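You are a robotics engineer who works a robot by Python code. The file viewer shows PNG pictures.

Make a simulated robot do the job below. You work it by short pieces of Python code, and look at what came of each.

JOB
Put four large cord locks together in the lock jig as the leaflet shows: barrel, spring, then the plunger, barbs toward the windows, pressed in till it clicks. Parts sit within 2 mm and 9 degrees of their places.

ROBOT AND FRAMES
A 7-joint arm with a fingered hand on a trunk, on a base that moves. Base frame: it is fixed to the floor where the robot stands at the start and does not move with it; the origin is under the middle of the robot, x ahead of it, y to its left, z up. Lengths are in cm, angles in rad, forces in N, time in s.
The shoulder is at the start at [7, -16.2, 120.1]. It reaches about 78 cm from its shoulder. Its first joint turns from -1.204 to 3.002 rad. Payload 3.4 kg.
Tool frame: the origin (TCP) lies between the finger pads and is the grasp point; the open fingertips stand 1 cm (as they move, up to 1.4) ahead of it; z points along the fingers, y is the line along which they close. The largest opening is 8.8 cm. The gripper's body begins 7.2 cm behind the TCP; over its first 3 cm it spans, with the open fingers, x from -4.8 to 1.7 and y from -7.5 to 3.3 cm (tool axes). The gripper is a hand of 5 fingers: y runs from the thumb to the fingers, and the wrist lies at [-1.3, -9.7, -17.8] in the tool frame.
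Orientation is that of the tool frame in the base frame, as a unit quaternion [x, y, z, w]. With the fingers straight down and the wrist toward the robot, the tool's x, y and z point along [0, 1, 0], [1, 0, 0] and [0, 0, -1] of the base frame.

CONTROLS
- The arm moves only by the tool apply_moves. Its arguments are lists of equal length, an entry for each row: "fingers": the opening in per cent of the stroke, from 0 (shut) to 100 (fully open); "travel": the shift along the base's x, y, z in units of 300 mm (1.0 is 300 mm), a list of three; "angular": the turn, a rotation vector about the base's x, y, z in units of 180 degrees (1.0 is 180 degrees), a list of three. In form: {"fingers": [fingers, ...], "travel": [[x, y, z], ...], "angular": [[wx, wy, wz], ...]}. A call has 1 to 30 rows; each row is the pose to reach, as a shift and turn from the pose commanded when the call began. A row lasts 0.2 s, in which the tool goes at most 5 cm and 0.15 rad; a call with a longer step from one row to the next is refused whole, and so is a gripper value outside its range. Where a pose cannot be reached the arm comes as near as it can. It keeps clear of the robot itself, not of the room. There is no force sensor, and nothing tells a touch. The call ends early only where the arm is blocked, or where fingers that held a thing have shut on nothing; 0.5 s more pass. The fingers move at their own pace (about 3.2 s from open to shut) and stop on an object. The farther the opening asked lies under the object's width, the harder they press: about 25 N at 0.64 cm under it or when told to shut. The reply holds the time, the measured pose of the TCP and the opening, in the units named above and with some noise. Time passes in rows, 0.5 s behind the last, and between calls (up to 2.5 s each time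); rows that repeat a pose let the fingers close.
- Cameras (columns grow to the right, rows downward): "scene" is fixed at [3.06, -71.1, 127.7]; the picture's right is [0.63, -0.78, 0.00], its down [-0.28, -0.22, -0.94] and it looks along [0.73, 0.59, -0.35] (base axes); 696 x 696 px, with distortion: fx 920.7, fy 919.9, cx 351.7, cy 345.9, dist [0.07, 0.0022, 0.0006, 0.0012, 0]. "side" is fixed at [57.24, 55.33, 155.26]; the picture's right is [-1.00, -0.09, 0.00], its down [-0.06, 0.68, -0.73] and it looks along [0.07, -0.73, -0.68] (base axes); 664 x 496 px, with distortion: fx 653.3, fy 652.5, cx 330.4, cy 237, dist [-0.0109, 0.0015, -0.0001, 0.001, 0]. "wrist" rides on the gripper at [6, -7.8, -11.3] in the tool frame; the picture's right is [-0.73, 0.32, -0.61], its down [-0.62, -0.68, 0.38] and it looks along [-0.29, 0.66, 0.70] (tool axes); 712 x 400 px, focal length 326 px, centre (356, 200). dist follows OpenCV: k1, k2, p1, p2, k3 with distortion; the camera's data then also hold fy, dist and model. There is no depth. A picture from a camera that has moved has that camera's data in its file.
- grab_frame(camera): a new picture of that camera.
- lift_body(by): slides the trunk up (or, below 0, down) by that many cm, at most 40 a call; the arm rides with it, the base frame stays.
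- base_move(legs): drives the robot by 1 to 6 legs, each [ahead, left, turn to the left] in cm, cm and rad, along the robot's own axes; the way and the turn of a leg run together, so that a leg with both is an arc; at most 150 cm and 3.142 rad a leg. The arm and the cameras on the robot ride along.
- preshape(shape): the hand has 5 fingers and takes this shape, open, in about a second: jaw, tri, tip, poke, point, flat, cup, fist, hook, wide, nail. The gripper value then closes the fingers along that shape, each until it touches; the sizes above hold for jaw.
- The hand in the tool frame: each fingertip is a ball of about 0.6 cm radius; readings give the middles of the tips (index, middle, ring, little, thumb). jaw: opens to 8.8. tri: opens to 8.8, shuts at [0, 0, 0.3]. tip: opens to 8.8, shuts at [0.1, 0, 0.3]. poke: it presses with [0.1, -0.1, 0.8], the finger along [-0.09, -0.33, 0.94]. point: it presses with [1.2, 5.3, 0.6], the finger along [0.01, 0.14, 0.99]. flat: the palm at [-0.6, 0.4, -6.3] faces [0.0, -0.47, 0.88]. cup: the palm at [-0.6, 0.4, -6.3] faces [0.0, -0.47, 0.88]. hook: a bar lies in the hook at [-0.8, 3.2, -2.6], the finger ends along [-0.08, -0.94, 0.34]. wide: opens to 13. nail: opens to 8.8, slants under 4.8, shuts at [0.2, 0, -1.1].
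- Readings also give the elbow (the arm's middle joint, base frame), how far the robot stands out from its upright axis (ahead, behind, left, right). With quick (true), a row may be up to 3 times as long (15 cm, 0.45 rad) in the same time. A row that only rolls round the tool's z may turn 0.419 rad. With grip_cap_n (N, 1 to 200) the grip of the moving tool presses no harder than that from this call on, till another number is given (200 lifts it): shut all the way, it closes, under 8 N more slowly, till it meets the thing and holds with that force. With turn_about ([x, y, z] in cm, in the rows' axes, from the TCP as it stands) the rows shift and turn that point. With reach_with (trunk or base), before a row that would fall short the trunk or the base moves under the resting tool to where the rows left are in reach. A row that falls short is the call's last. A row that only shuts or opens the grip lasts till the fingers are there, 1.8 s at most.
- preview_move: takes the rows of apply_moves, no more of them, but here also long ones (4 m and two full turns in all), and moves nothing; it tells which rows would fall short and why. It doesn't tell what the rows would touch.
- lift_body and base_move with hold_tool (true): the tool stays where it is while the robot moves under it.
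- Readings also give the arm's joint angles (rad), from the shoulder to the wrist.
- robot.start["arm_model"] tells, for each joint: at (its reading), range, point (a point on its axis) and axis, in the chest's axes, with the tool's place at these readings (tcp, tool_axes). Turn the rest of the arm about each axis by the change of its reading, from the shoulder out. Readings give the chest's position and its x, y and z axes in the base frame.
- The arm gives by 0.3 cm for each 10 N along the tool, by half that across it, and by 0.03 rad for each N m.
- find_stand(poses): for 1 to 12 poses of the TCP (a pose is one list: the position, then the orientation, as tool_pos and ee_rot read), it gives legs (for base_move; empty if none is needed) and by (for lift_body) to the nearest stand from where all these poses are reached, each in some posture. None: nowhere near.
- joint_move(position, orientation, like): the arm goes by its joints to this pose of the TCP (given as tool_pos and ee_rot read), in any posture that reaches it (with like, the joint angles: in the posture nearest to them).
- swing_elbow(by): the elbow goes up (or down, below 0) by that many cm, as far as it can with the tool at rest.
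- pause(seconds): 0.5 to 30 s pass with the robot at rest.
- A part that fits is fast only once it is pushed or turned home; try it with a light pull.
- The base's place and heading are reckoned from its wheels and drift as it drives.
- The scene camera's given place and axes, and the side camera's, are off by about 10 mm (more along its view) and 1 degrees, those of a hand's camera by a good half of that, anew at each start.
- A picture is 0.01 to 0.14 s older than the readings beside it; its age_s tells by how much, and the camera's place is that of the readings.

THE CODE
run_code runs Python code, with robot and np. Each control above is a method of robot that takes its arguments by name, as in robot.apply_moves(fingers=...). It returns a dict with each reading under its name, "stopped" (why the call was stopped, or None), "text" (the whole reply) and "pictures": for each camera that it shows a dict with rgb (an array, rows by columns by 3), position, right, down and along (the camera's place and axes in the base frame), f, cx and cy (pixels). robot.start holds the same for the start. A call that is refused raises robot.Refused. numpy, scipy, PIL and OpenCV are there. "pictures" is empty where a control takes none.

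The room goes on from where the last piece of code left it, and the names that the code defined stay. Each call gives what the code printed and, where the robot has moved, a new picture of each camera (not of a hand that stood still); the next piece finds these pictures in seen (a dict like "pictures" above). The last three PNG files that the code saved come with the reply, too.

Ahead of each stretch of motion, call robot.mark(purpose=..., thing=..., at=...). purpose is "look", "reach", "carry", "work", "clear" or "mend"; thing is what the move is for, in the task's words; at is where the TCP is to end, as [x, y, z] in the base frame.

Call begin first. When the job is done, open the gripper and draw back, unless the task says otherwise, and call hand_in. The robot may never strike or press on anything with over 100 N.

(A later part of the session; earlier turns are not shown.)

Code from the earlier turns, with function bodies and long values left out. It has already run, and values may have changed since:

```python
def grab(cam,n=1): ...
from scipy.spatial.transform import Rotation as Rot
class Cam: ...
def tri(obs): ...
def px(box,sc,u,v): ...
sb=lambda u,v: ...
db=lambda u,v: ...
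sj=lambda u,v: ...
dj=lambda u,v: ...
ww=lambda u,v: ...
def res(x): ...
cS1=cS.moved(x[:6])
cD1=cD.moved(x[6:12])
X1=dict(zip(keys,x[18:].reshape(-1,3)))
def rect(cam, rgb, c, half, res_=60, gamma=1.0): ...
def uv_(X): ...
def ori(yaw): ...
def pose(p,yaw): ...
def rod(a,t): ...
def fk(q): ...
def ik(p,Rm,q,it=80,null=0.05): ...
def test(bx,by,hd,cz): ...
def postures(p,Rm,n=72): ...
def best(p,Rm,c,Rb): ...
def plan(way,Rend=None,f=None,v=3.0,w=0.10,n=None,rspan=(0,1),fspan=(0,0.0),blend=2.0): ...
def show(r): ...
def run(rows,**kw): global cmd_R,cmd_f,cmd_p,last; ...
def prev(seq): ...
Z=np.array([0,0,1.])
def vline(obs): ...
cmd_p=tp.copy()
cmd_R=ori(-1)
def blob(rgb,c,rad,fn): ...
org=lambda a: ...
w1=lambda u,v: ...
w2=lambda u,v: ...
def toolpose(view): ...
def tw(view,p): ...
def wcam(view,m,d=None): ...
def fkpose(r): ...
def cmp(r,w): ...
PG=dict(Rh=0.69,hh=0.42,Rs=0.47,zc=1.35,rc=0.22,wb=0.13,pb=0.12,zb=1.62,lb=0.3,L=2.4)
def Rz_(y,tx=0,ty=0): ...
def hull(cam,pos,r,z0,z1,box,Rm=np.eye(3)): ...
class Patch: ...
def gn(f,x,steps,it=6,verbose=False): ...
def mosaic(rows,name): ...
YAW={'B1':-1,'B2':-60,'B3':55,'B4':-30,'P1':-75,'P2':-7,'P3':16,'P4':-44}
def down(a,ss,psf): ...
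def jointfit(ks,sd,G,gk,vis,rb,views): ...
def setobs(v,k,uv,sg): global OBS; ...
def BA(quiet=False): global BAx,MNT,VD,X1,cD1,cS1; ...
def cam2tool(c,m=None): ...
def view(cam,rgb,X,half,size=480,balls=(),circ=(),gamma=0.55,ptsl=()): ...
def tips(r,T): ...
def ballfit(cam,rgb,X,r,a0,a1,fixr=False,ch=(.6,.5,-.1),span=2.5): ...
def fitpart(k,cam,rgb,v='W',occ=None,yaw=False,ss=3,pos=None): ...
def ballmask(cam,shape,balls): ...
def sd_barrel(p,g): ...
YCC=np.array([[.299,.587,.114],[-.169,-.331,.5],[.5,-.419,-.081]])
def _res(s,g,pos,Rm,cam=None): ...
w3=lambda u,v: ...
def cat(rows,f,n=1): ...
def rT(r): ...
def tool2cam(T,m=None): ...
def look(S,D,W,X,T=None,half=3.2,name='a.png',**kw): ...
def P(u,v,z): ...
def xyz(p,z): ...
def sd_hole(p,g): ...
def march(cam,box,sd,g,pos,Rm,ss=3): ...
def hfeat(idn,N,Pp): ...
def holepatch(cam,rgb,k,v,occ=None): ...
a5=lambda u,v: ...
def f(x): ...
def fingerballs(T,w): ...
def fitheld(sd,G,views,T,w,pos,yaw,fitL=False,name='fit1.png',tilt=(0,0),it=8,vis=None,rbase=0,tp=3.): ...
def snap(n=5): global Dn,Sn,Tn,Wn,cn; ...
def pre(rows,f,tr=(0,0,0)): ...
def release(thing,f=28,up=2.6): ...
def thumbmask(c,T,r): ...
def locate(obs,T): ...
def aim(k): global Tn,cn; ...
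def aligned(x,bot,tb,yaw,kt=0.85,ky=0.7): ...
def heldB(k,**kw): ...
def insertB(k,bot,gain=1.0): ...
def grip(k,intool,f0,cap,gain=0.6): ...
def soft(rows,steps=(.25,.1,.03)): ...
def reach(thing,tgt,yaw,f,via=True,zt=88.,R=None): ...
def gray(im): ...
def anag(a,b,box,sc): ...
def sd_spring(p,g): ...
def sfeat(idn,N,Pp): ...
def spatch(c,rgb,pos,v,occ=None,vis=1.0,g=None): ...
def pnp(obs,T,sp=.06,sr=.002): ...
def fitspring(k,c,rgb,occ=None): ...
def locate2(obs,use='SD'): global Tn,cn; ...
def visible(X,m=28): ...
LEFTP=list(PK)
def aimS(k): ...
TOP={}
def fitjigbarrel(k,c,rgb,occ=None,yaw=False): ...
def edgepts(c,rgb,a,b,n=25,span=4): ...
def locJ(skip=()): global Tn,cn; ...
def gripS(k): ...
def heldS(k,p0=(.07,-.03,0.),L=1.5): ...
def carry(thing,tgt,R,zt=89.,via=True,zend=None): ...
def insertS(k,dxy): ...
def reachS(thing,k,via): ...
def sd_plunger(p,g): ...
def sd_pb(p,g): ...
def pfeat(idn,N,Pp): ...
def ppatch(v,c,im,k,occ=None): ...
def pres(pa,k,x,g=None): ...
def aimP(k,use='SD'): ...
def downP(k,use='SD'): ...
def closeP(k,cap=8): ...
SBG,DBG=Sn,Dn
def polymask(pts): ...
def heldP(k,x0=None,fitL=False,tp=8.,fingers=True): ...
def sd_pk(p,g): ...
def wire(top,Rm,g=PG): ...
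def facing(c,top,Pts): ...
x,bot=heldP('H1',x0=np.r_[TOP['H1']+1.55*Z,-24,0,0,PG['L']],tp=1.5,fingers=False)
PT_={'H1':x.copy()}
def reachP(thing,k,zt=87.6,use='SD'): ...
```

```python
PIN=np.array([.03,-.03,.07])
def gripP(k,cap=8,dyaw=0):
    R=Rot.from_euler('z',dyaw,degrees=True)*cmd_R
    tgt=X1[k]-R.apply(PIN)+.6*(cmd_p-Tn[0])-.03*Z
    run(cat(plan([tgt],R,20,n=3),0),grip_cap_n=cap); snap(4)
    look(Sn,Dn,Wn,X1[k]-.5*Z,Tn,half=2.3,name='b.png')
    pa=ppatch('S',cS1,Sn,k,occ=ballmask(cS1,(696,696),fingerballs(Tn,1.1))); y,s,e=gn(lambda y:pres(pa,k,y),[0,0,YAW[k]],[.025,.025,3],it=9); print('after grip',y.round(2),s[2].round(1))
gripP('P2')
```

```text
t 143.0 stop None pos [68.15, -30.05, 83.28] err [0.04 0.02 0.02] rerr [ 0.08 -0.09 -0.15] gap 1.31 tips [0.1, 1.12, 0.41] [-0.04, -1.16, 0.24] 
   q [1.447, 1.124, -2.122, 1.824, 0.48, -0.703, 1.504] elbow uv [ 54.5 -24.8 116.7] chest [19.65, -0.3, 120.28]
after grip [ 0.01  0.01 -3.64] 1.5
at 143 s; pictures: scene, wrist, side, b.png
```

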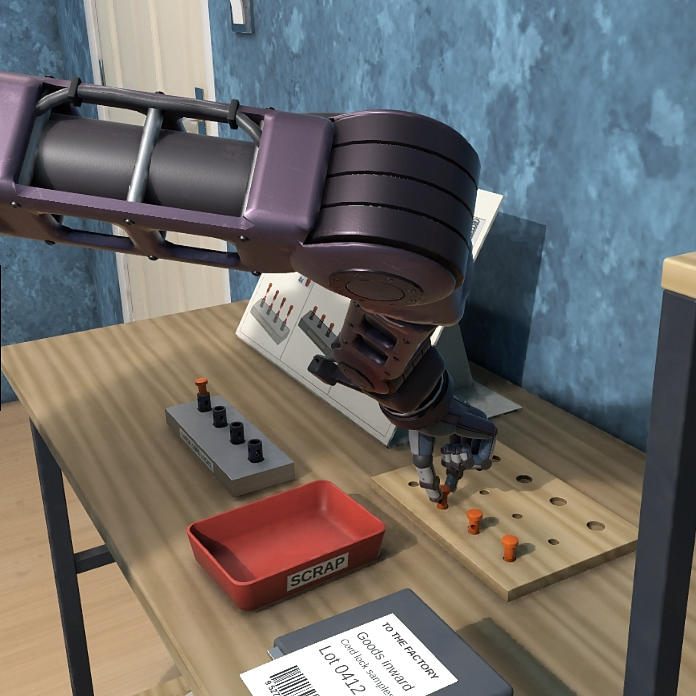

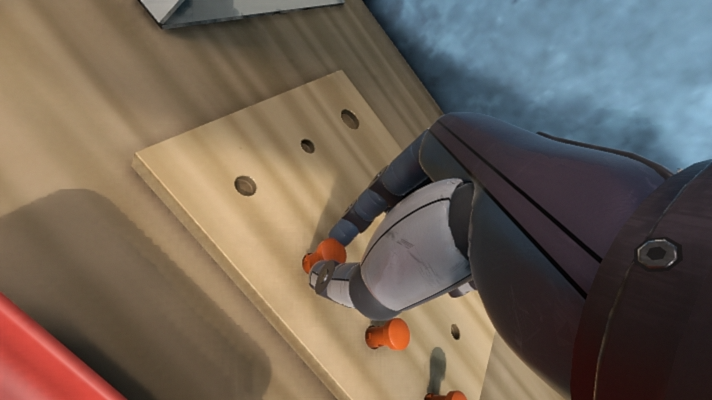

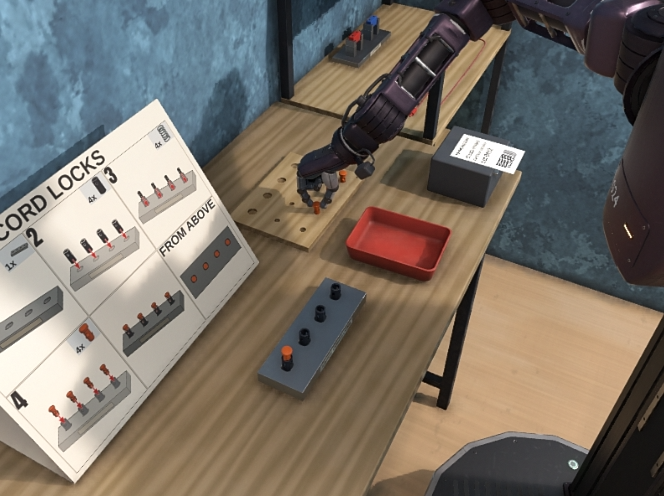

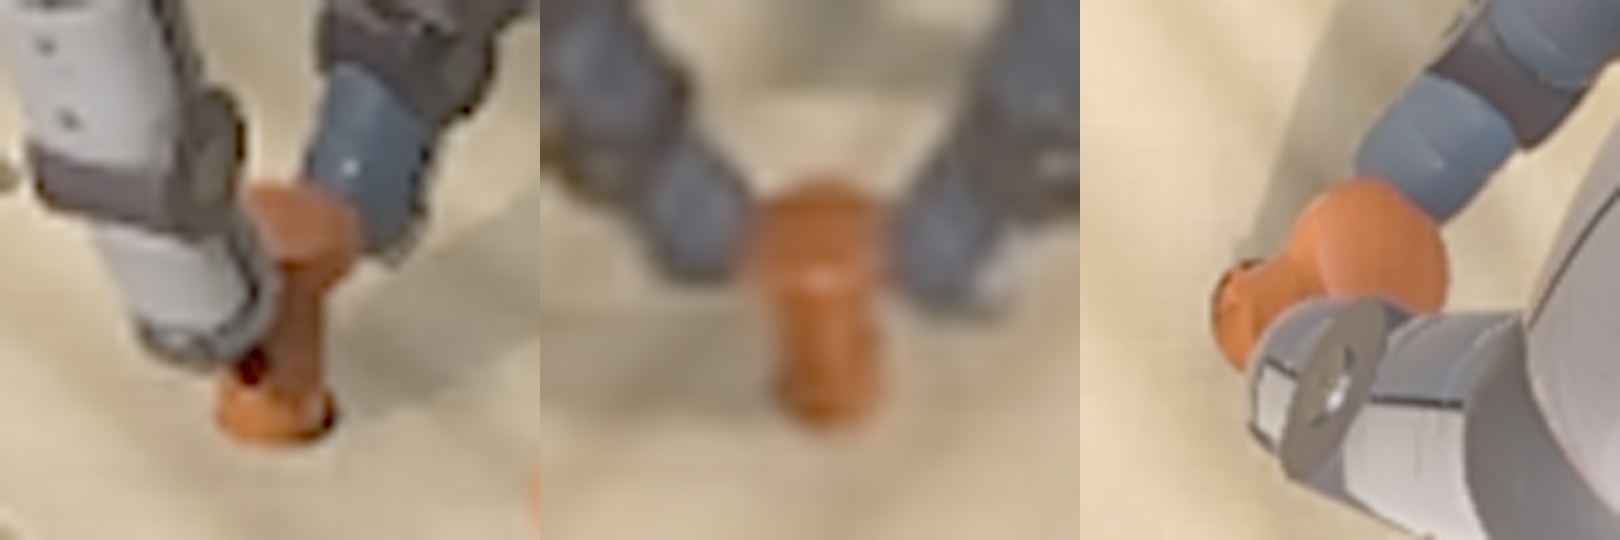

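```python
def carryP(thing,k,yaw):
    global SBG,DBG
    SBG,DBG=Sn,Dn
    r=carry(thing,TOP[k]+[-.04,-.04,3.0],ori(yaw),zt=87.8,via=False,zend=88.7)
    if r:
        snap(); locJ(skip=list(PT_)); x,bot=heldP(k)
        look(Sn,Dn,Wn,TOP[k]+1.4*Z,Tn,half=2.4,name='a.png'); return x,bot
LEFTP.remove('P2')
x,bot=carryP('second plunger','H2',-25.5)
```

```text
t 147.4 stop None pos [66.51, -1.43, 87.14] err [ 0.03 -0.17 -0.06] rerr [0.17 0.38 0.08] gap 0.99 tips [0.14, 1.03, 0.3] [-0.01, -1.03, 0.25] 
   q [1.58, 0.213, -2.149, 1.862, 0.862, -1.428, 2.334] elbow uv [ 60.7   2.  119.4] chest [19.54, -0.07, 120.55]
locJ [66.56 -1.28 87.14] d [0.04 0.1  0.02] cmd-tool [-0.08  0.02  0.06] res [-0.  0.] edge 0.41
top [66.57 -1.26 86.99] yaw,tilt [-13.    0.7   2.3] L 2.39 bot-mouth [-0.04 -0.01  0.41] top in tool [0.03 0.   0.15] rms 0.76 
 per view [([0.0, -0.02, -10.31], 5.5), ([0.06, -0.01, -16.54], 8.2), ([-0.01, 0.0, -16.72], 2.2)]
at 147 s; pictures: scene, wrist, side, fit1.png, a.png
```

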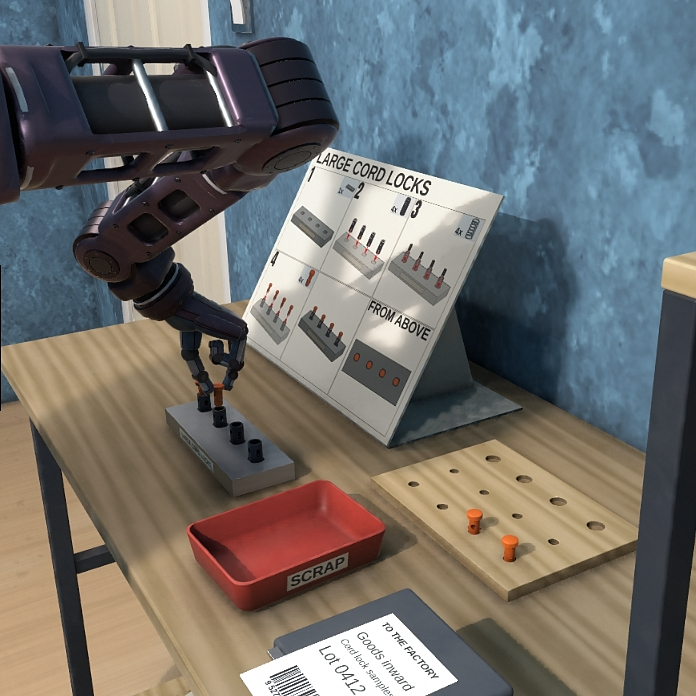

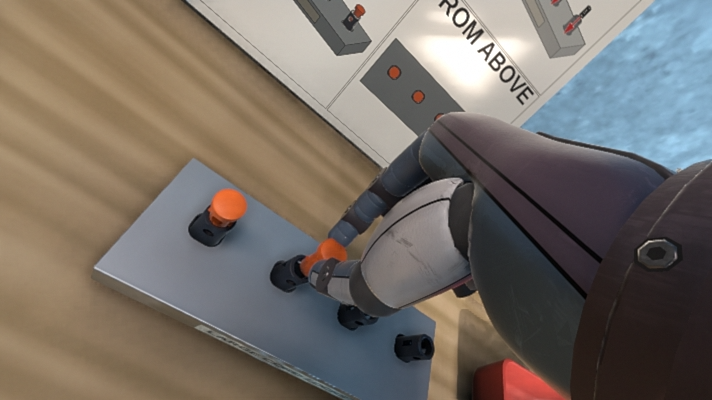

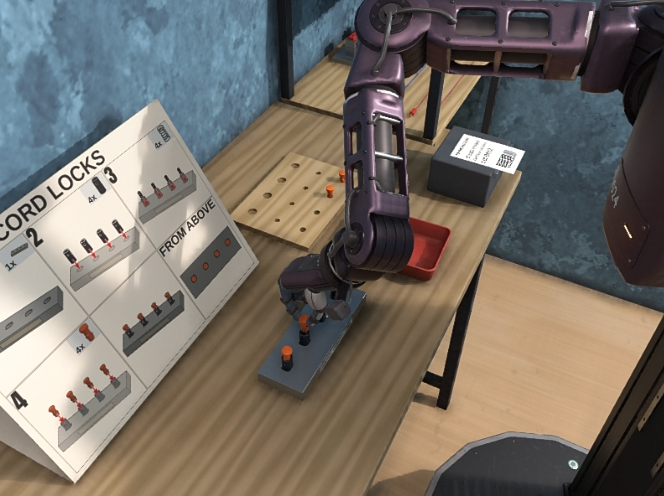

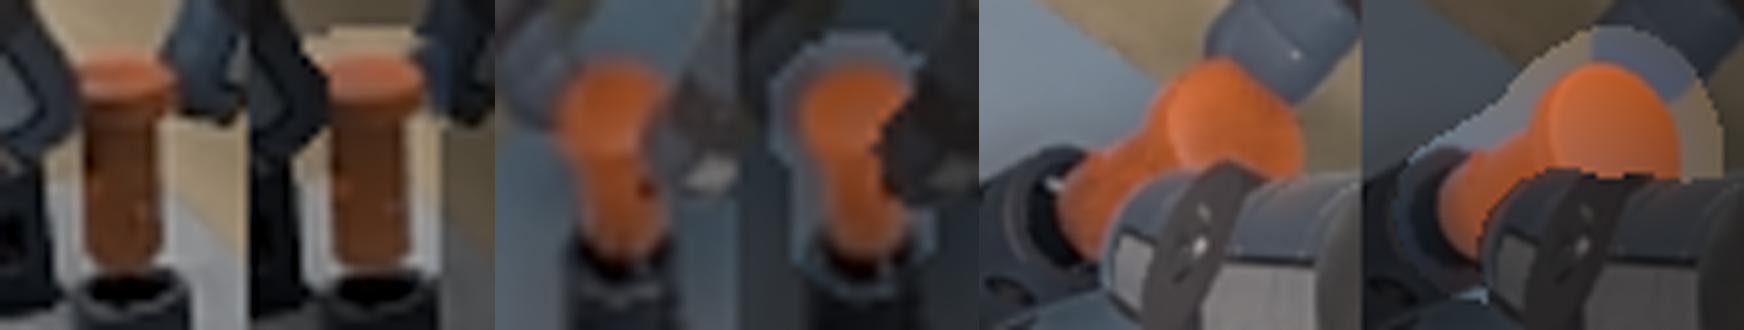

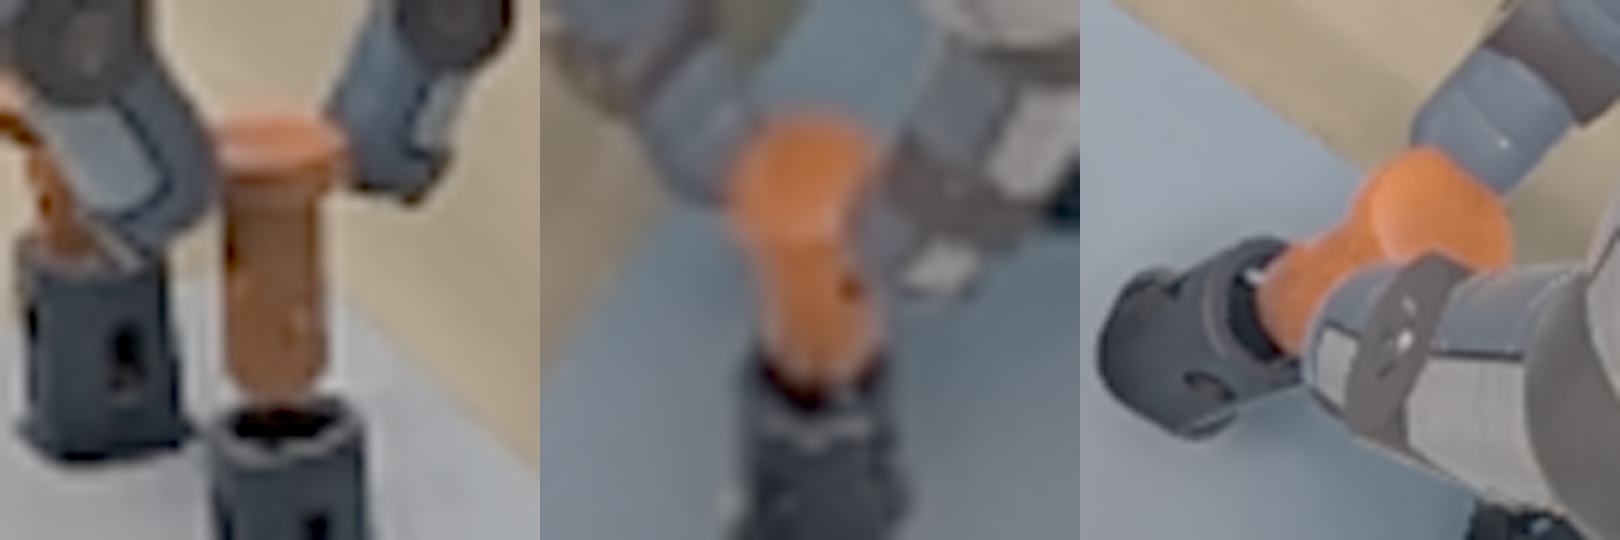

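```python
def stretch(a):
    g=a.astype(np.float32)@YCC[0]; m=(a[...,0].astype(float)>1.6*a[...,1]); lo,hi=np.percentile(g[m],[1,99.5]); o=np.clip((g-lo)/(hi-lo)*.8+.1,0,1)*255
    return np.ascontiguousarray(np.repeat(o[...,None],3,-1).astype(np.uint8))
def yawcheck(x,ys,cams=None):
    rows=[]
    for c,im,hf in cams or [(cn,Wn,1.0),(cS1,Sn,1.1),(cD1,Dn,1.1)]:
        C=x[:3]-1.45*Z; b=view(c,im['rgb'],C,hf,380,gamma=1); s=stretch(b); row=[s]
        for y in ys:
            o=view(c,im['rgb']*0,C,hf,380,gamma=1,balls=[(p,.001) for p in facing(c,x[:3],wire(x[:3],Rz_(y,*x[4:6])))]); t=s.copy(); t[o[...,1]>100]=(0,255,0); row.append(t)
        rows.append(row)
    mosaic(rows,'a.png')
Sn,Dn,Wn=grab('scene',14),grab('side',14),grab('wrist',14)
yawcheck(x,(-9,-16,-23))
pa=Patch(cn,Wn['rgb'],sd_pk,PG,x[:3],2.4); x1,_=heldP('H1',x0=PT_['H1'],tp=2,fingers=False)
```

```text
top [68.31  3.31 85.68] yaw,tilt [-22.8  -2.4  -2. ] L 2.39 bot-mouth [ 0.12 -0.04 -0.9 ] top in tool [ 4.91 -0.38  1.46] rms 0.75 
 per view [([0.07, -0.05, -13.12], 6.0), ([0.12, -0.01, -27.6], 7.1), ([-0.0, 0.0, -22.49], 0.8)]
at 147 s; pictures: a.png, fit1.png
```

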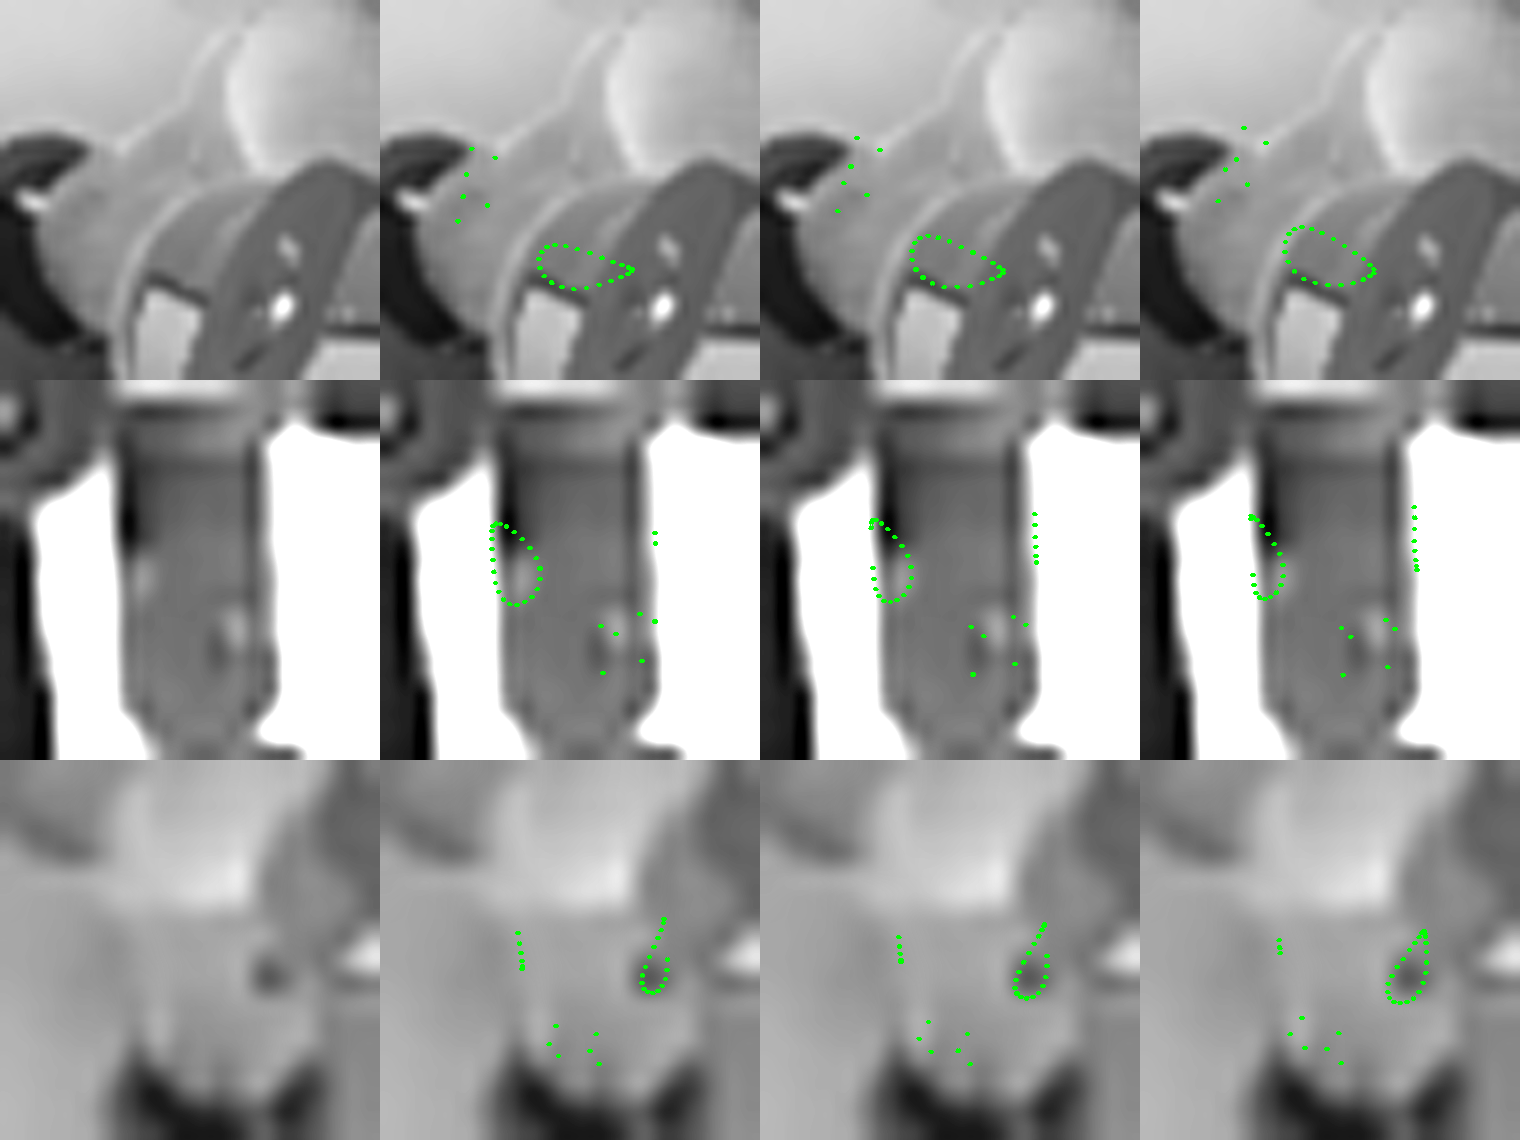

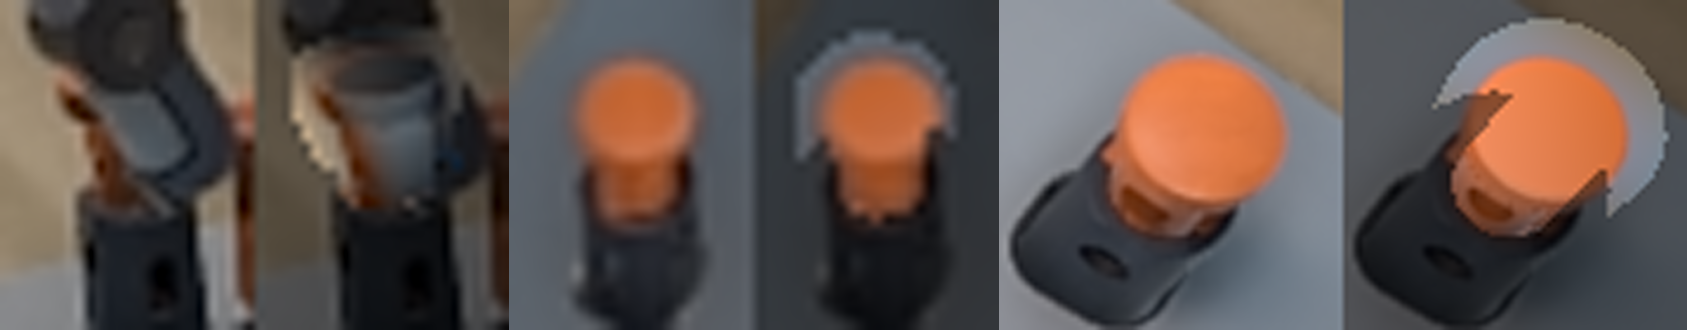

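```python
x[3]=-15.
p,R=aligned(x,bot,TOP['H2']+.2*Z,-23.3,kt=.5,ky=1)
rows=plan([p],R,n=4); t=robot.preview_move(**rows)['text']; print(t[:200])
if t.startswith('every'):
    run(rows); snap(8); locJ(skip=list(PT_)); x,bot=heldP('H2'); yawcheck(x,(-17,-23,-29))
```

```text
every row is in reach
fingertips at the last pose, as now bent (base frame): [[67.3, -1.7, 86.7], [65.8, -1.6, 91.9], [64.8, -2.7, 92.5], [64.2, -3.5, 92.9], [65.5, -0.6, 86.8]]
t 148.7 stop None pos [66.38, -1.14, 86.92] err [-0.08  0.1  -0.07] rerr [-0.01 -0.01  0.01] gap 0.99 tips [0.14, 1.03, 0.3] [-0.01, -1.03, 0.25] 
   q [1.656, 0.108, -2.248, 1.824, 0.995, -1.41, 2.519] elbow uv [ 59.9   5.2 120.8] chest [19.56, -0.2, 120.13]
locJ [66.48 -1.21 86.96] d [ 0.07 -0.04  0.05] cmd-tool [-0.02 -0.03  0.03] res [] edge 0.23
top [66.52 -1.21 86.78] yaw,tilt [-25.7   0.9   1.4] L 2.39 bot-mouth [-0.05  0.05  0.2 ] top in tool [0.02 0.03 0.18] rms 0.79 
 per view [([0.0, 0.01, -30.75], 3.4), ([0.04, -0.01, -29.71], 6.0), ([-0.0, -0.0, -25.24], 2.2)]
at 149 s; pictures: scene, wrist, side, fit1.png, a.png
```

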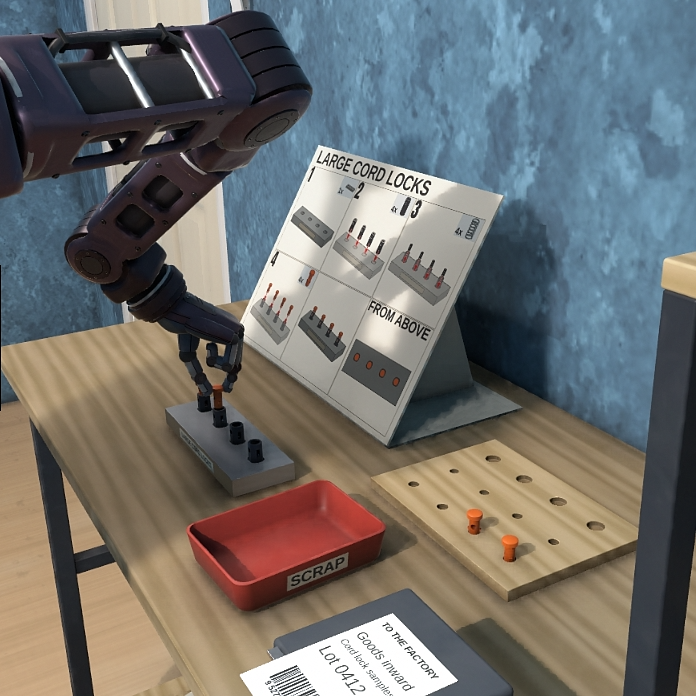

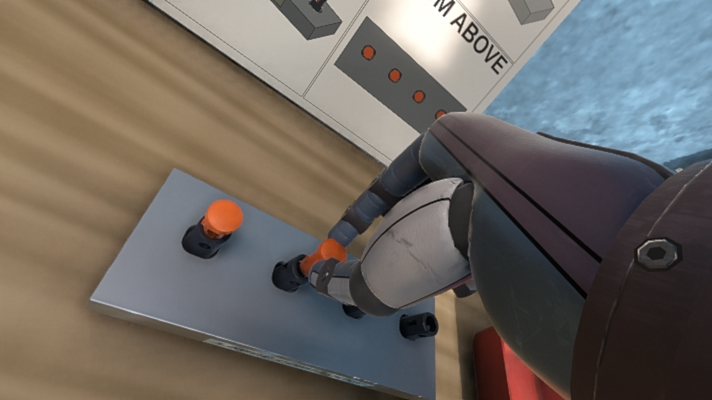

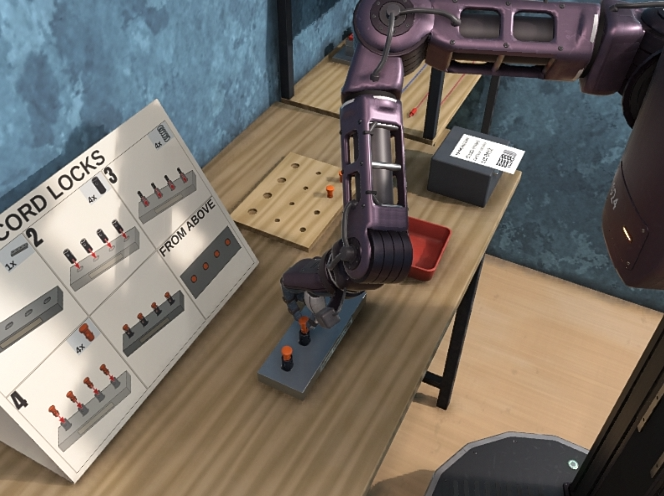

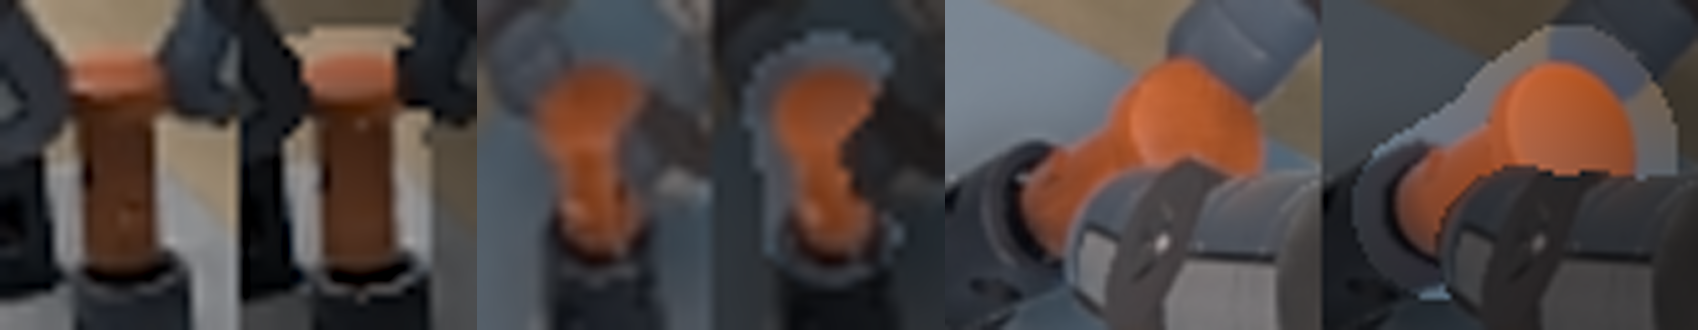

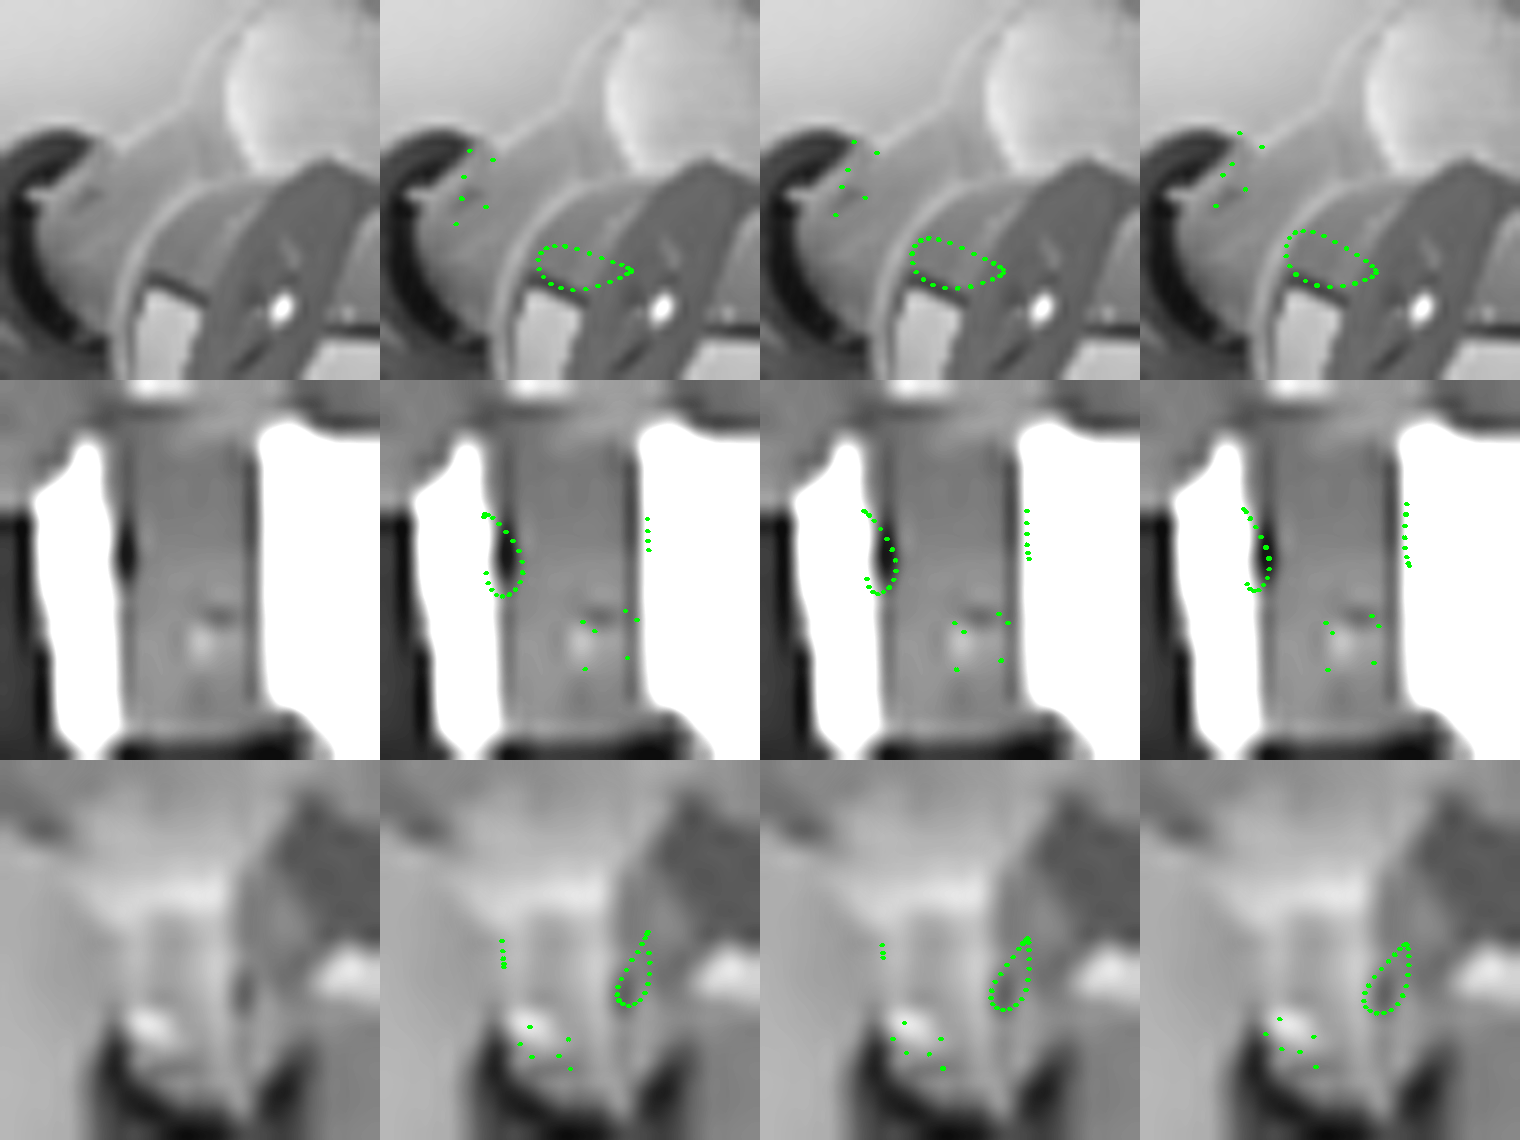

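```python
def insertP(k,x,bot,dyaw=0,g=.7):
    p0=cmd_p.copy(); dxy=(TOP[k]-bot)*[g,g,0]; R=Rot.from_euler('z',dyaw,degrees=True)*cmd_R; d2=(TOP[k]-x[:3])*[g,g,0]
    run(plan([p0+dxy-.08*Z,p0+dxy-(bot[2]-TOP[k][2]+.15)*Z,p0+(dxy+d2)/2+(85.68-x[2])*Z],R,v=.27,blend=.04,rspan=(0,.3))); snap(4); locJ(skip=list(PT_)); x,bot=heldP(k,tp=2)
    look(Sn,Dn,Wn,TOP[k]+.6*Z,Tn,half=2.2,name='a.png'); return x,bot
x,bot=insertP('H2',x,bot,1.)
```

```text
t 150.1 stop None pos [66.53, -1.17, 86.04] err [0.05 0.09 0.15] rerr [ 0.14 -0.06  0.03] gap 1.0 tips [0.14, 1.03, 0.3] [-0.01, -1.03, 0.25] 
   q [1.634, 0.106, -2.258, 1.808, 0.965, -1.395, 2.51] elbow uv [ 59.9   5.3 120.3] chest [19.43, -0.06, 120.08]
locJ [66.56 -1.21 86.07] d [-0.01 -0.01  0.02] cmd-tool [-0.09 -0.05 -0.18] res [] edge 0.49
top [66.61 -1.2  86.02] yaw,tilt [-25.8  -0.8   3. ] L 2.39 bot-mouth [-0.04 -0.02 -0.57] top in tool [0.03 0.03 0.05] rms 0.77 
 per view [([0.0, 0.01, -32.85], 2.2), ([0.06, 0.01, -35.32], 8.5), ([-0.0, -0.0, -25.1], 1.1)]
at 150 s; pictures: scene, wrist, side, fit1.png, a.png
```

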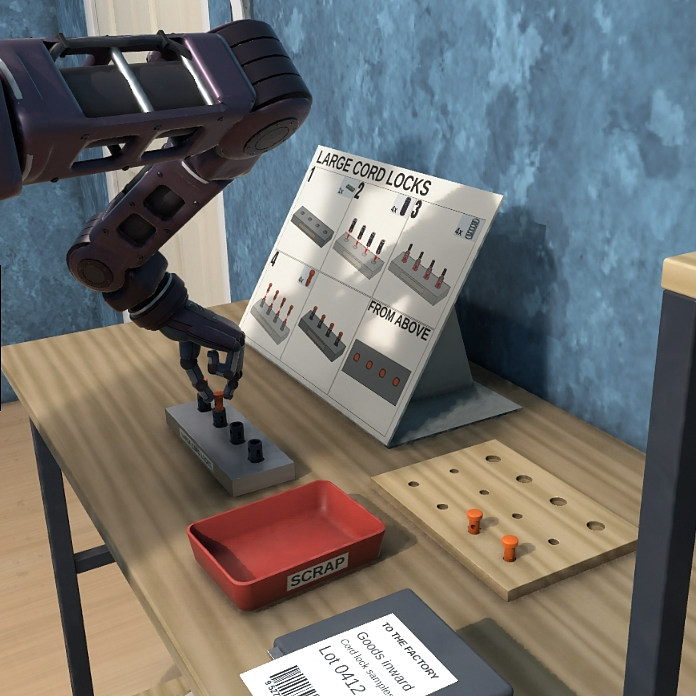

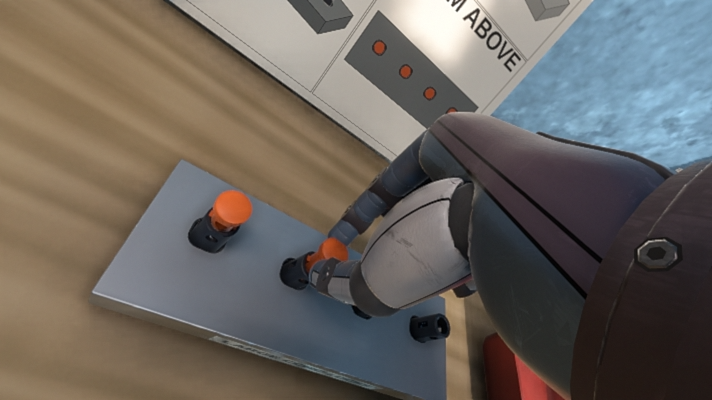

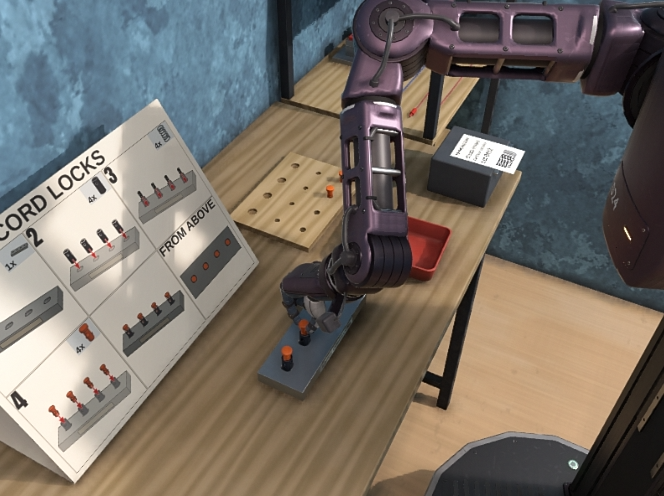

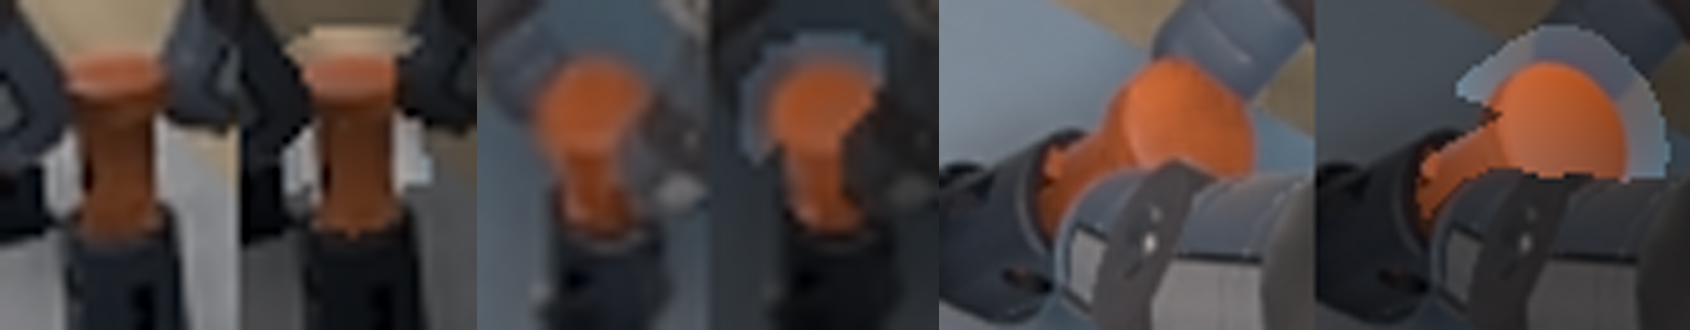

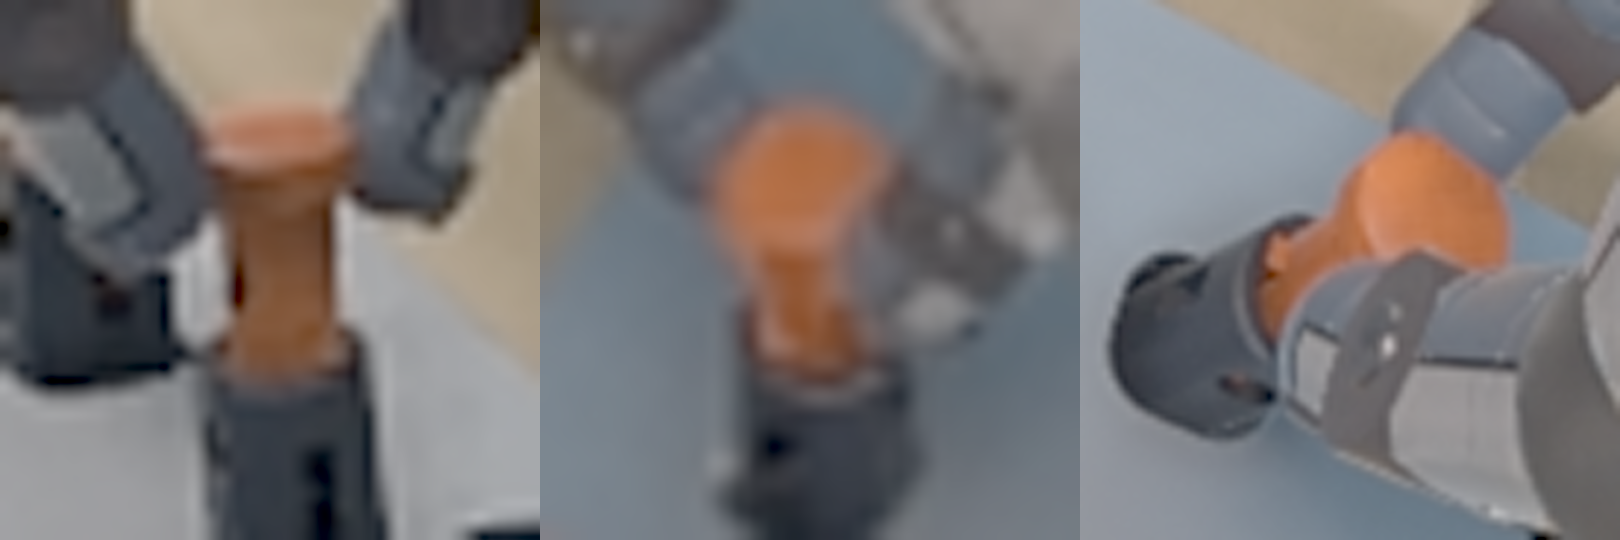

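```python
def afterP(k):
    snap(); locJ(skip=list(PT_)+[k]); x,bot=heldP(k,x0=np.r_[TOP[k]+1.65*Z,-24,0,0,PG['L']],tp=2,fingers=False); PT_[k]=x.copy()
    look(Sn,Dn,Wn,TOP[k]+.4*Z,Tn,half=2.0,name='b.png')
run(plan([cmd_p+[-.03,0,-.22]],n=2))
release('second plunger',28,1.9); afterP('H2')
```

```text
t 151.0 stop None pos [66.62, -1.16, 85.85] err [0.17 0.1  0.18] rerr [-0.07  0.09  0.03] gap 1.0 tips [0.14, 1.03, 0.3] [-0.01, -1.03, 0.25] 
   q [1.627, 0.105, -2.26, 1.801, 0.962, -1.393, 2.51] elbow uv [ 59.8   5.1 119.5] chest [19.44, -0.06, 120.07]
t 152.8 stop None pos [66.45, -1.2, 87.62] err [0.   0.06 0.05] rerr [0.18 0.1  0.03] gap 2.59 tips [-0.05, 1.92, 0.38] [0.03, -1.86, 0.16] 
   q [1.688, 0.099, -2.267, 1.836, 1.009, -1.381, 2.517] elbow uv [ 59.7   5.  121.8] chest [19.61, -0.19, 120.14]
locJ [66.54 -1.18 87.64] d [0.09 0.06 0.01] cmd-tool [-0.09 -0.08 -0.08] res [] edge 0.34
top [66.65 -1.23 85.81] yaw,tilt [-20.9   0.1   2.3] L 2.39 bot-mouth [ 0.04 -0.01 -0.78] top in tool [0.   0.08 1.84] rms 0.49 
 per view [([-0.0, 0.01, -28.11], 2.1), ([0.02, -0.0, -24.58], 9.0), ([0.0, -0.02, -18.66], 1.1)]
at 153 s; pictures: scene, wrist, side, fit1.png, b.png
```

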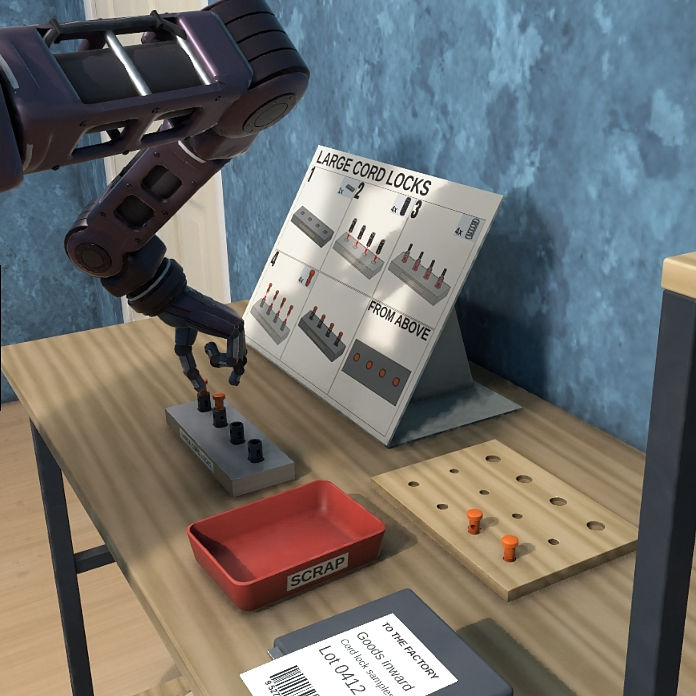

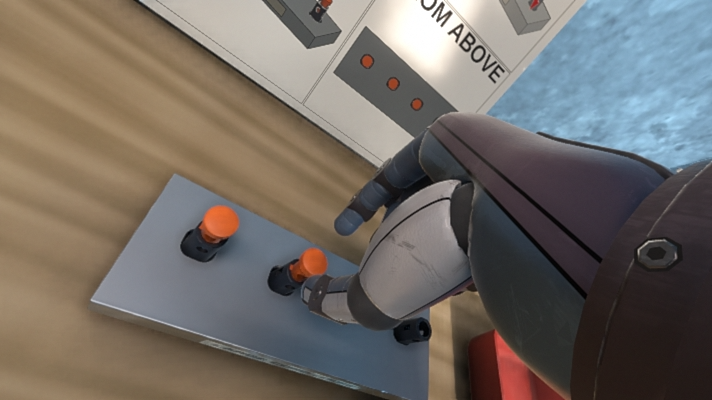

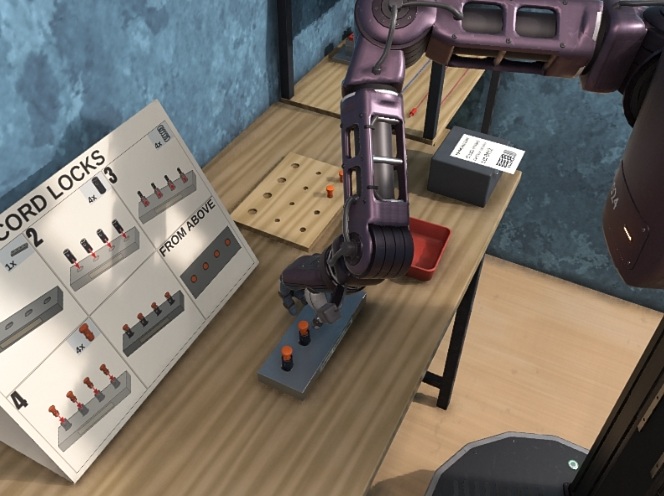

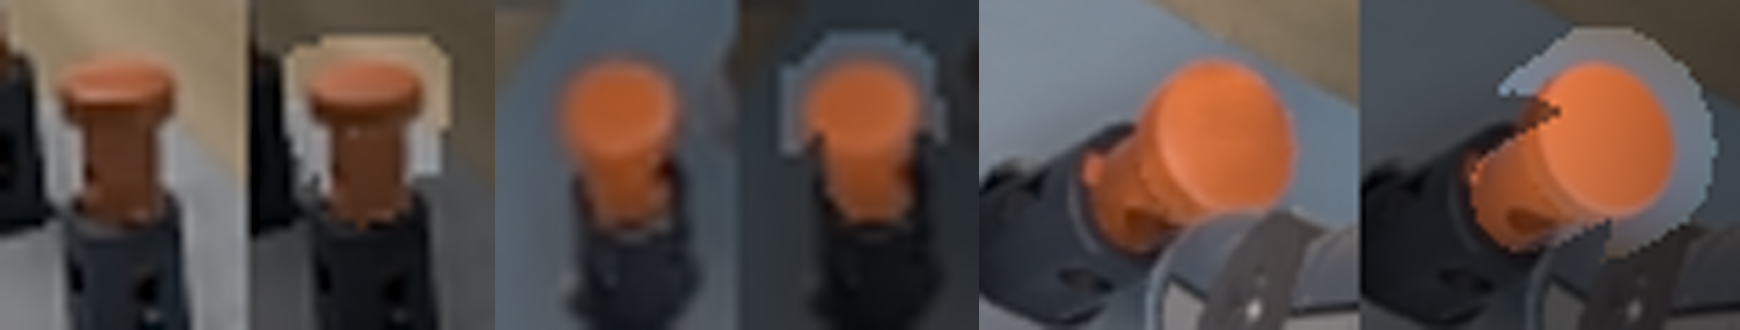

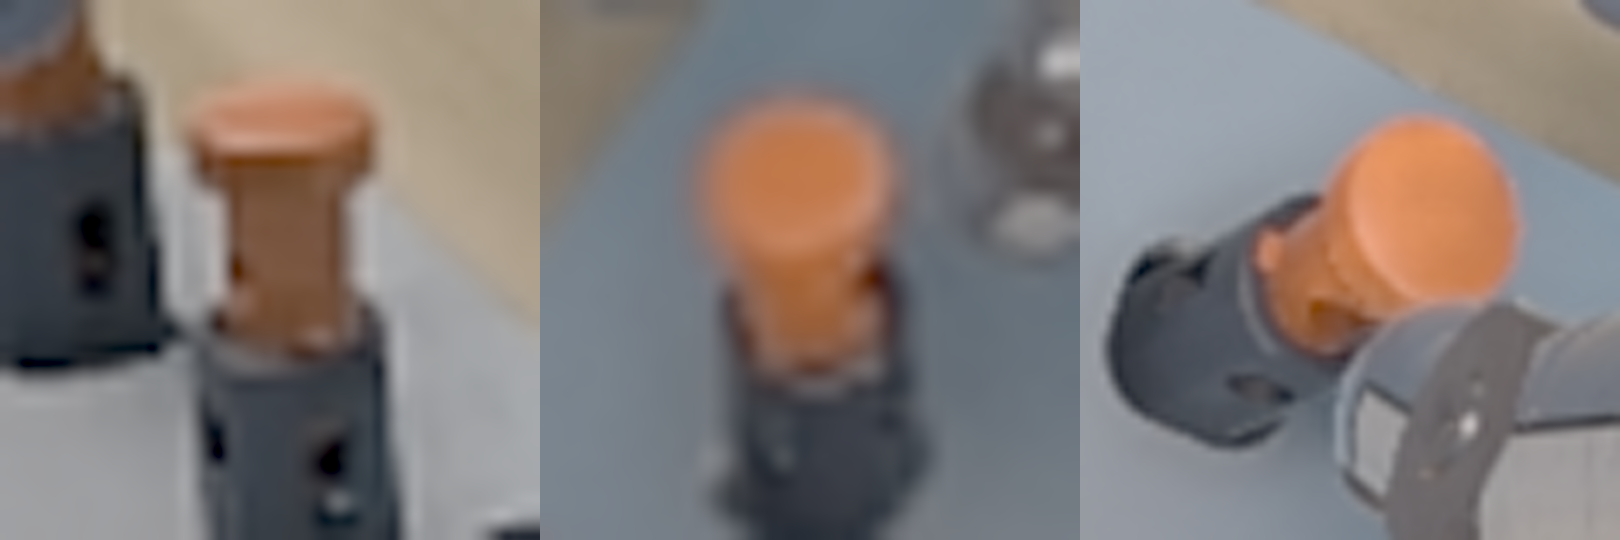

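```python
reachP('third plunger','P3')
```

```text
t 156.5 stop None pos [66.09, -34.66, 83.51] err [-0.15 -0.01 -0.1 ] rerr [-0.   -0.    0.07] gap 2.59 tips [-0.05, 1.92, 0.38] [0.03, -1.86, 0.16] 
   q [1.506, 1.269, -2.189, 1.679, 1.112, -0.276, 0.457] elbow uv [ 51.8 -28.1 117.8] chest [19.5, -0.33, 120.32]
tool [ 66.18 -34.64  83.59] d [0.05 0.03 0.09] index [0.01 1.85 0.39] cmd-tool [ 0.06 -0.    0.01] res [ 0.1 -0.1  0.1 -0.2  1.   0.   0.1  1.   0.8  0. ]
P3 yaw 20.0 in tool [-0.01  0.08  0.44]
at 157 s; pictures: scene, wrist, side, fit0.png, a.png
```

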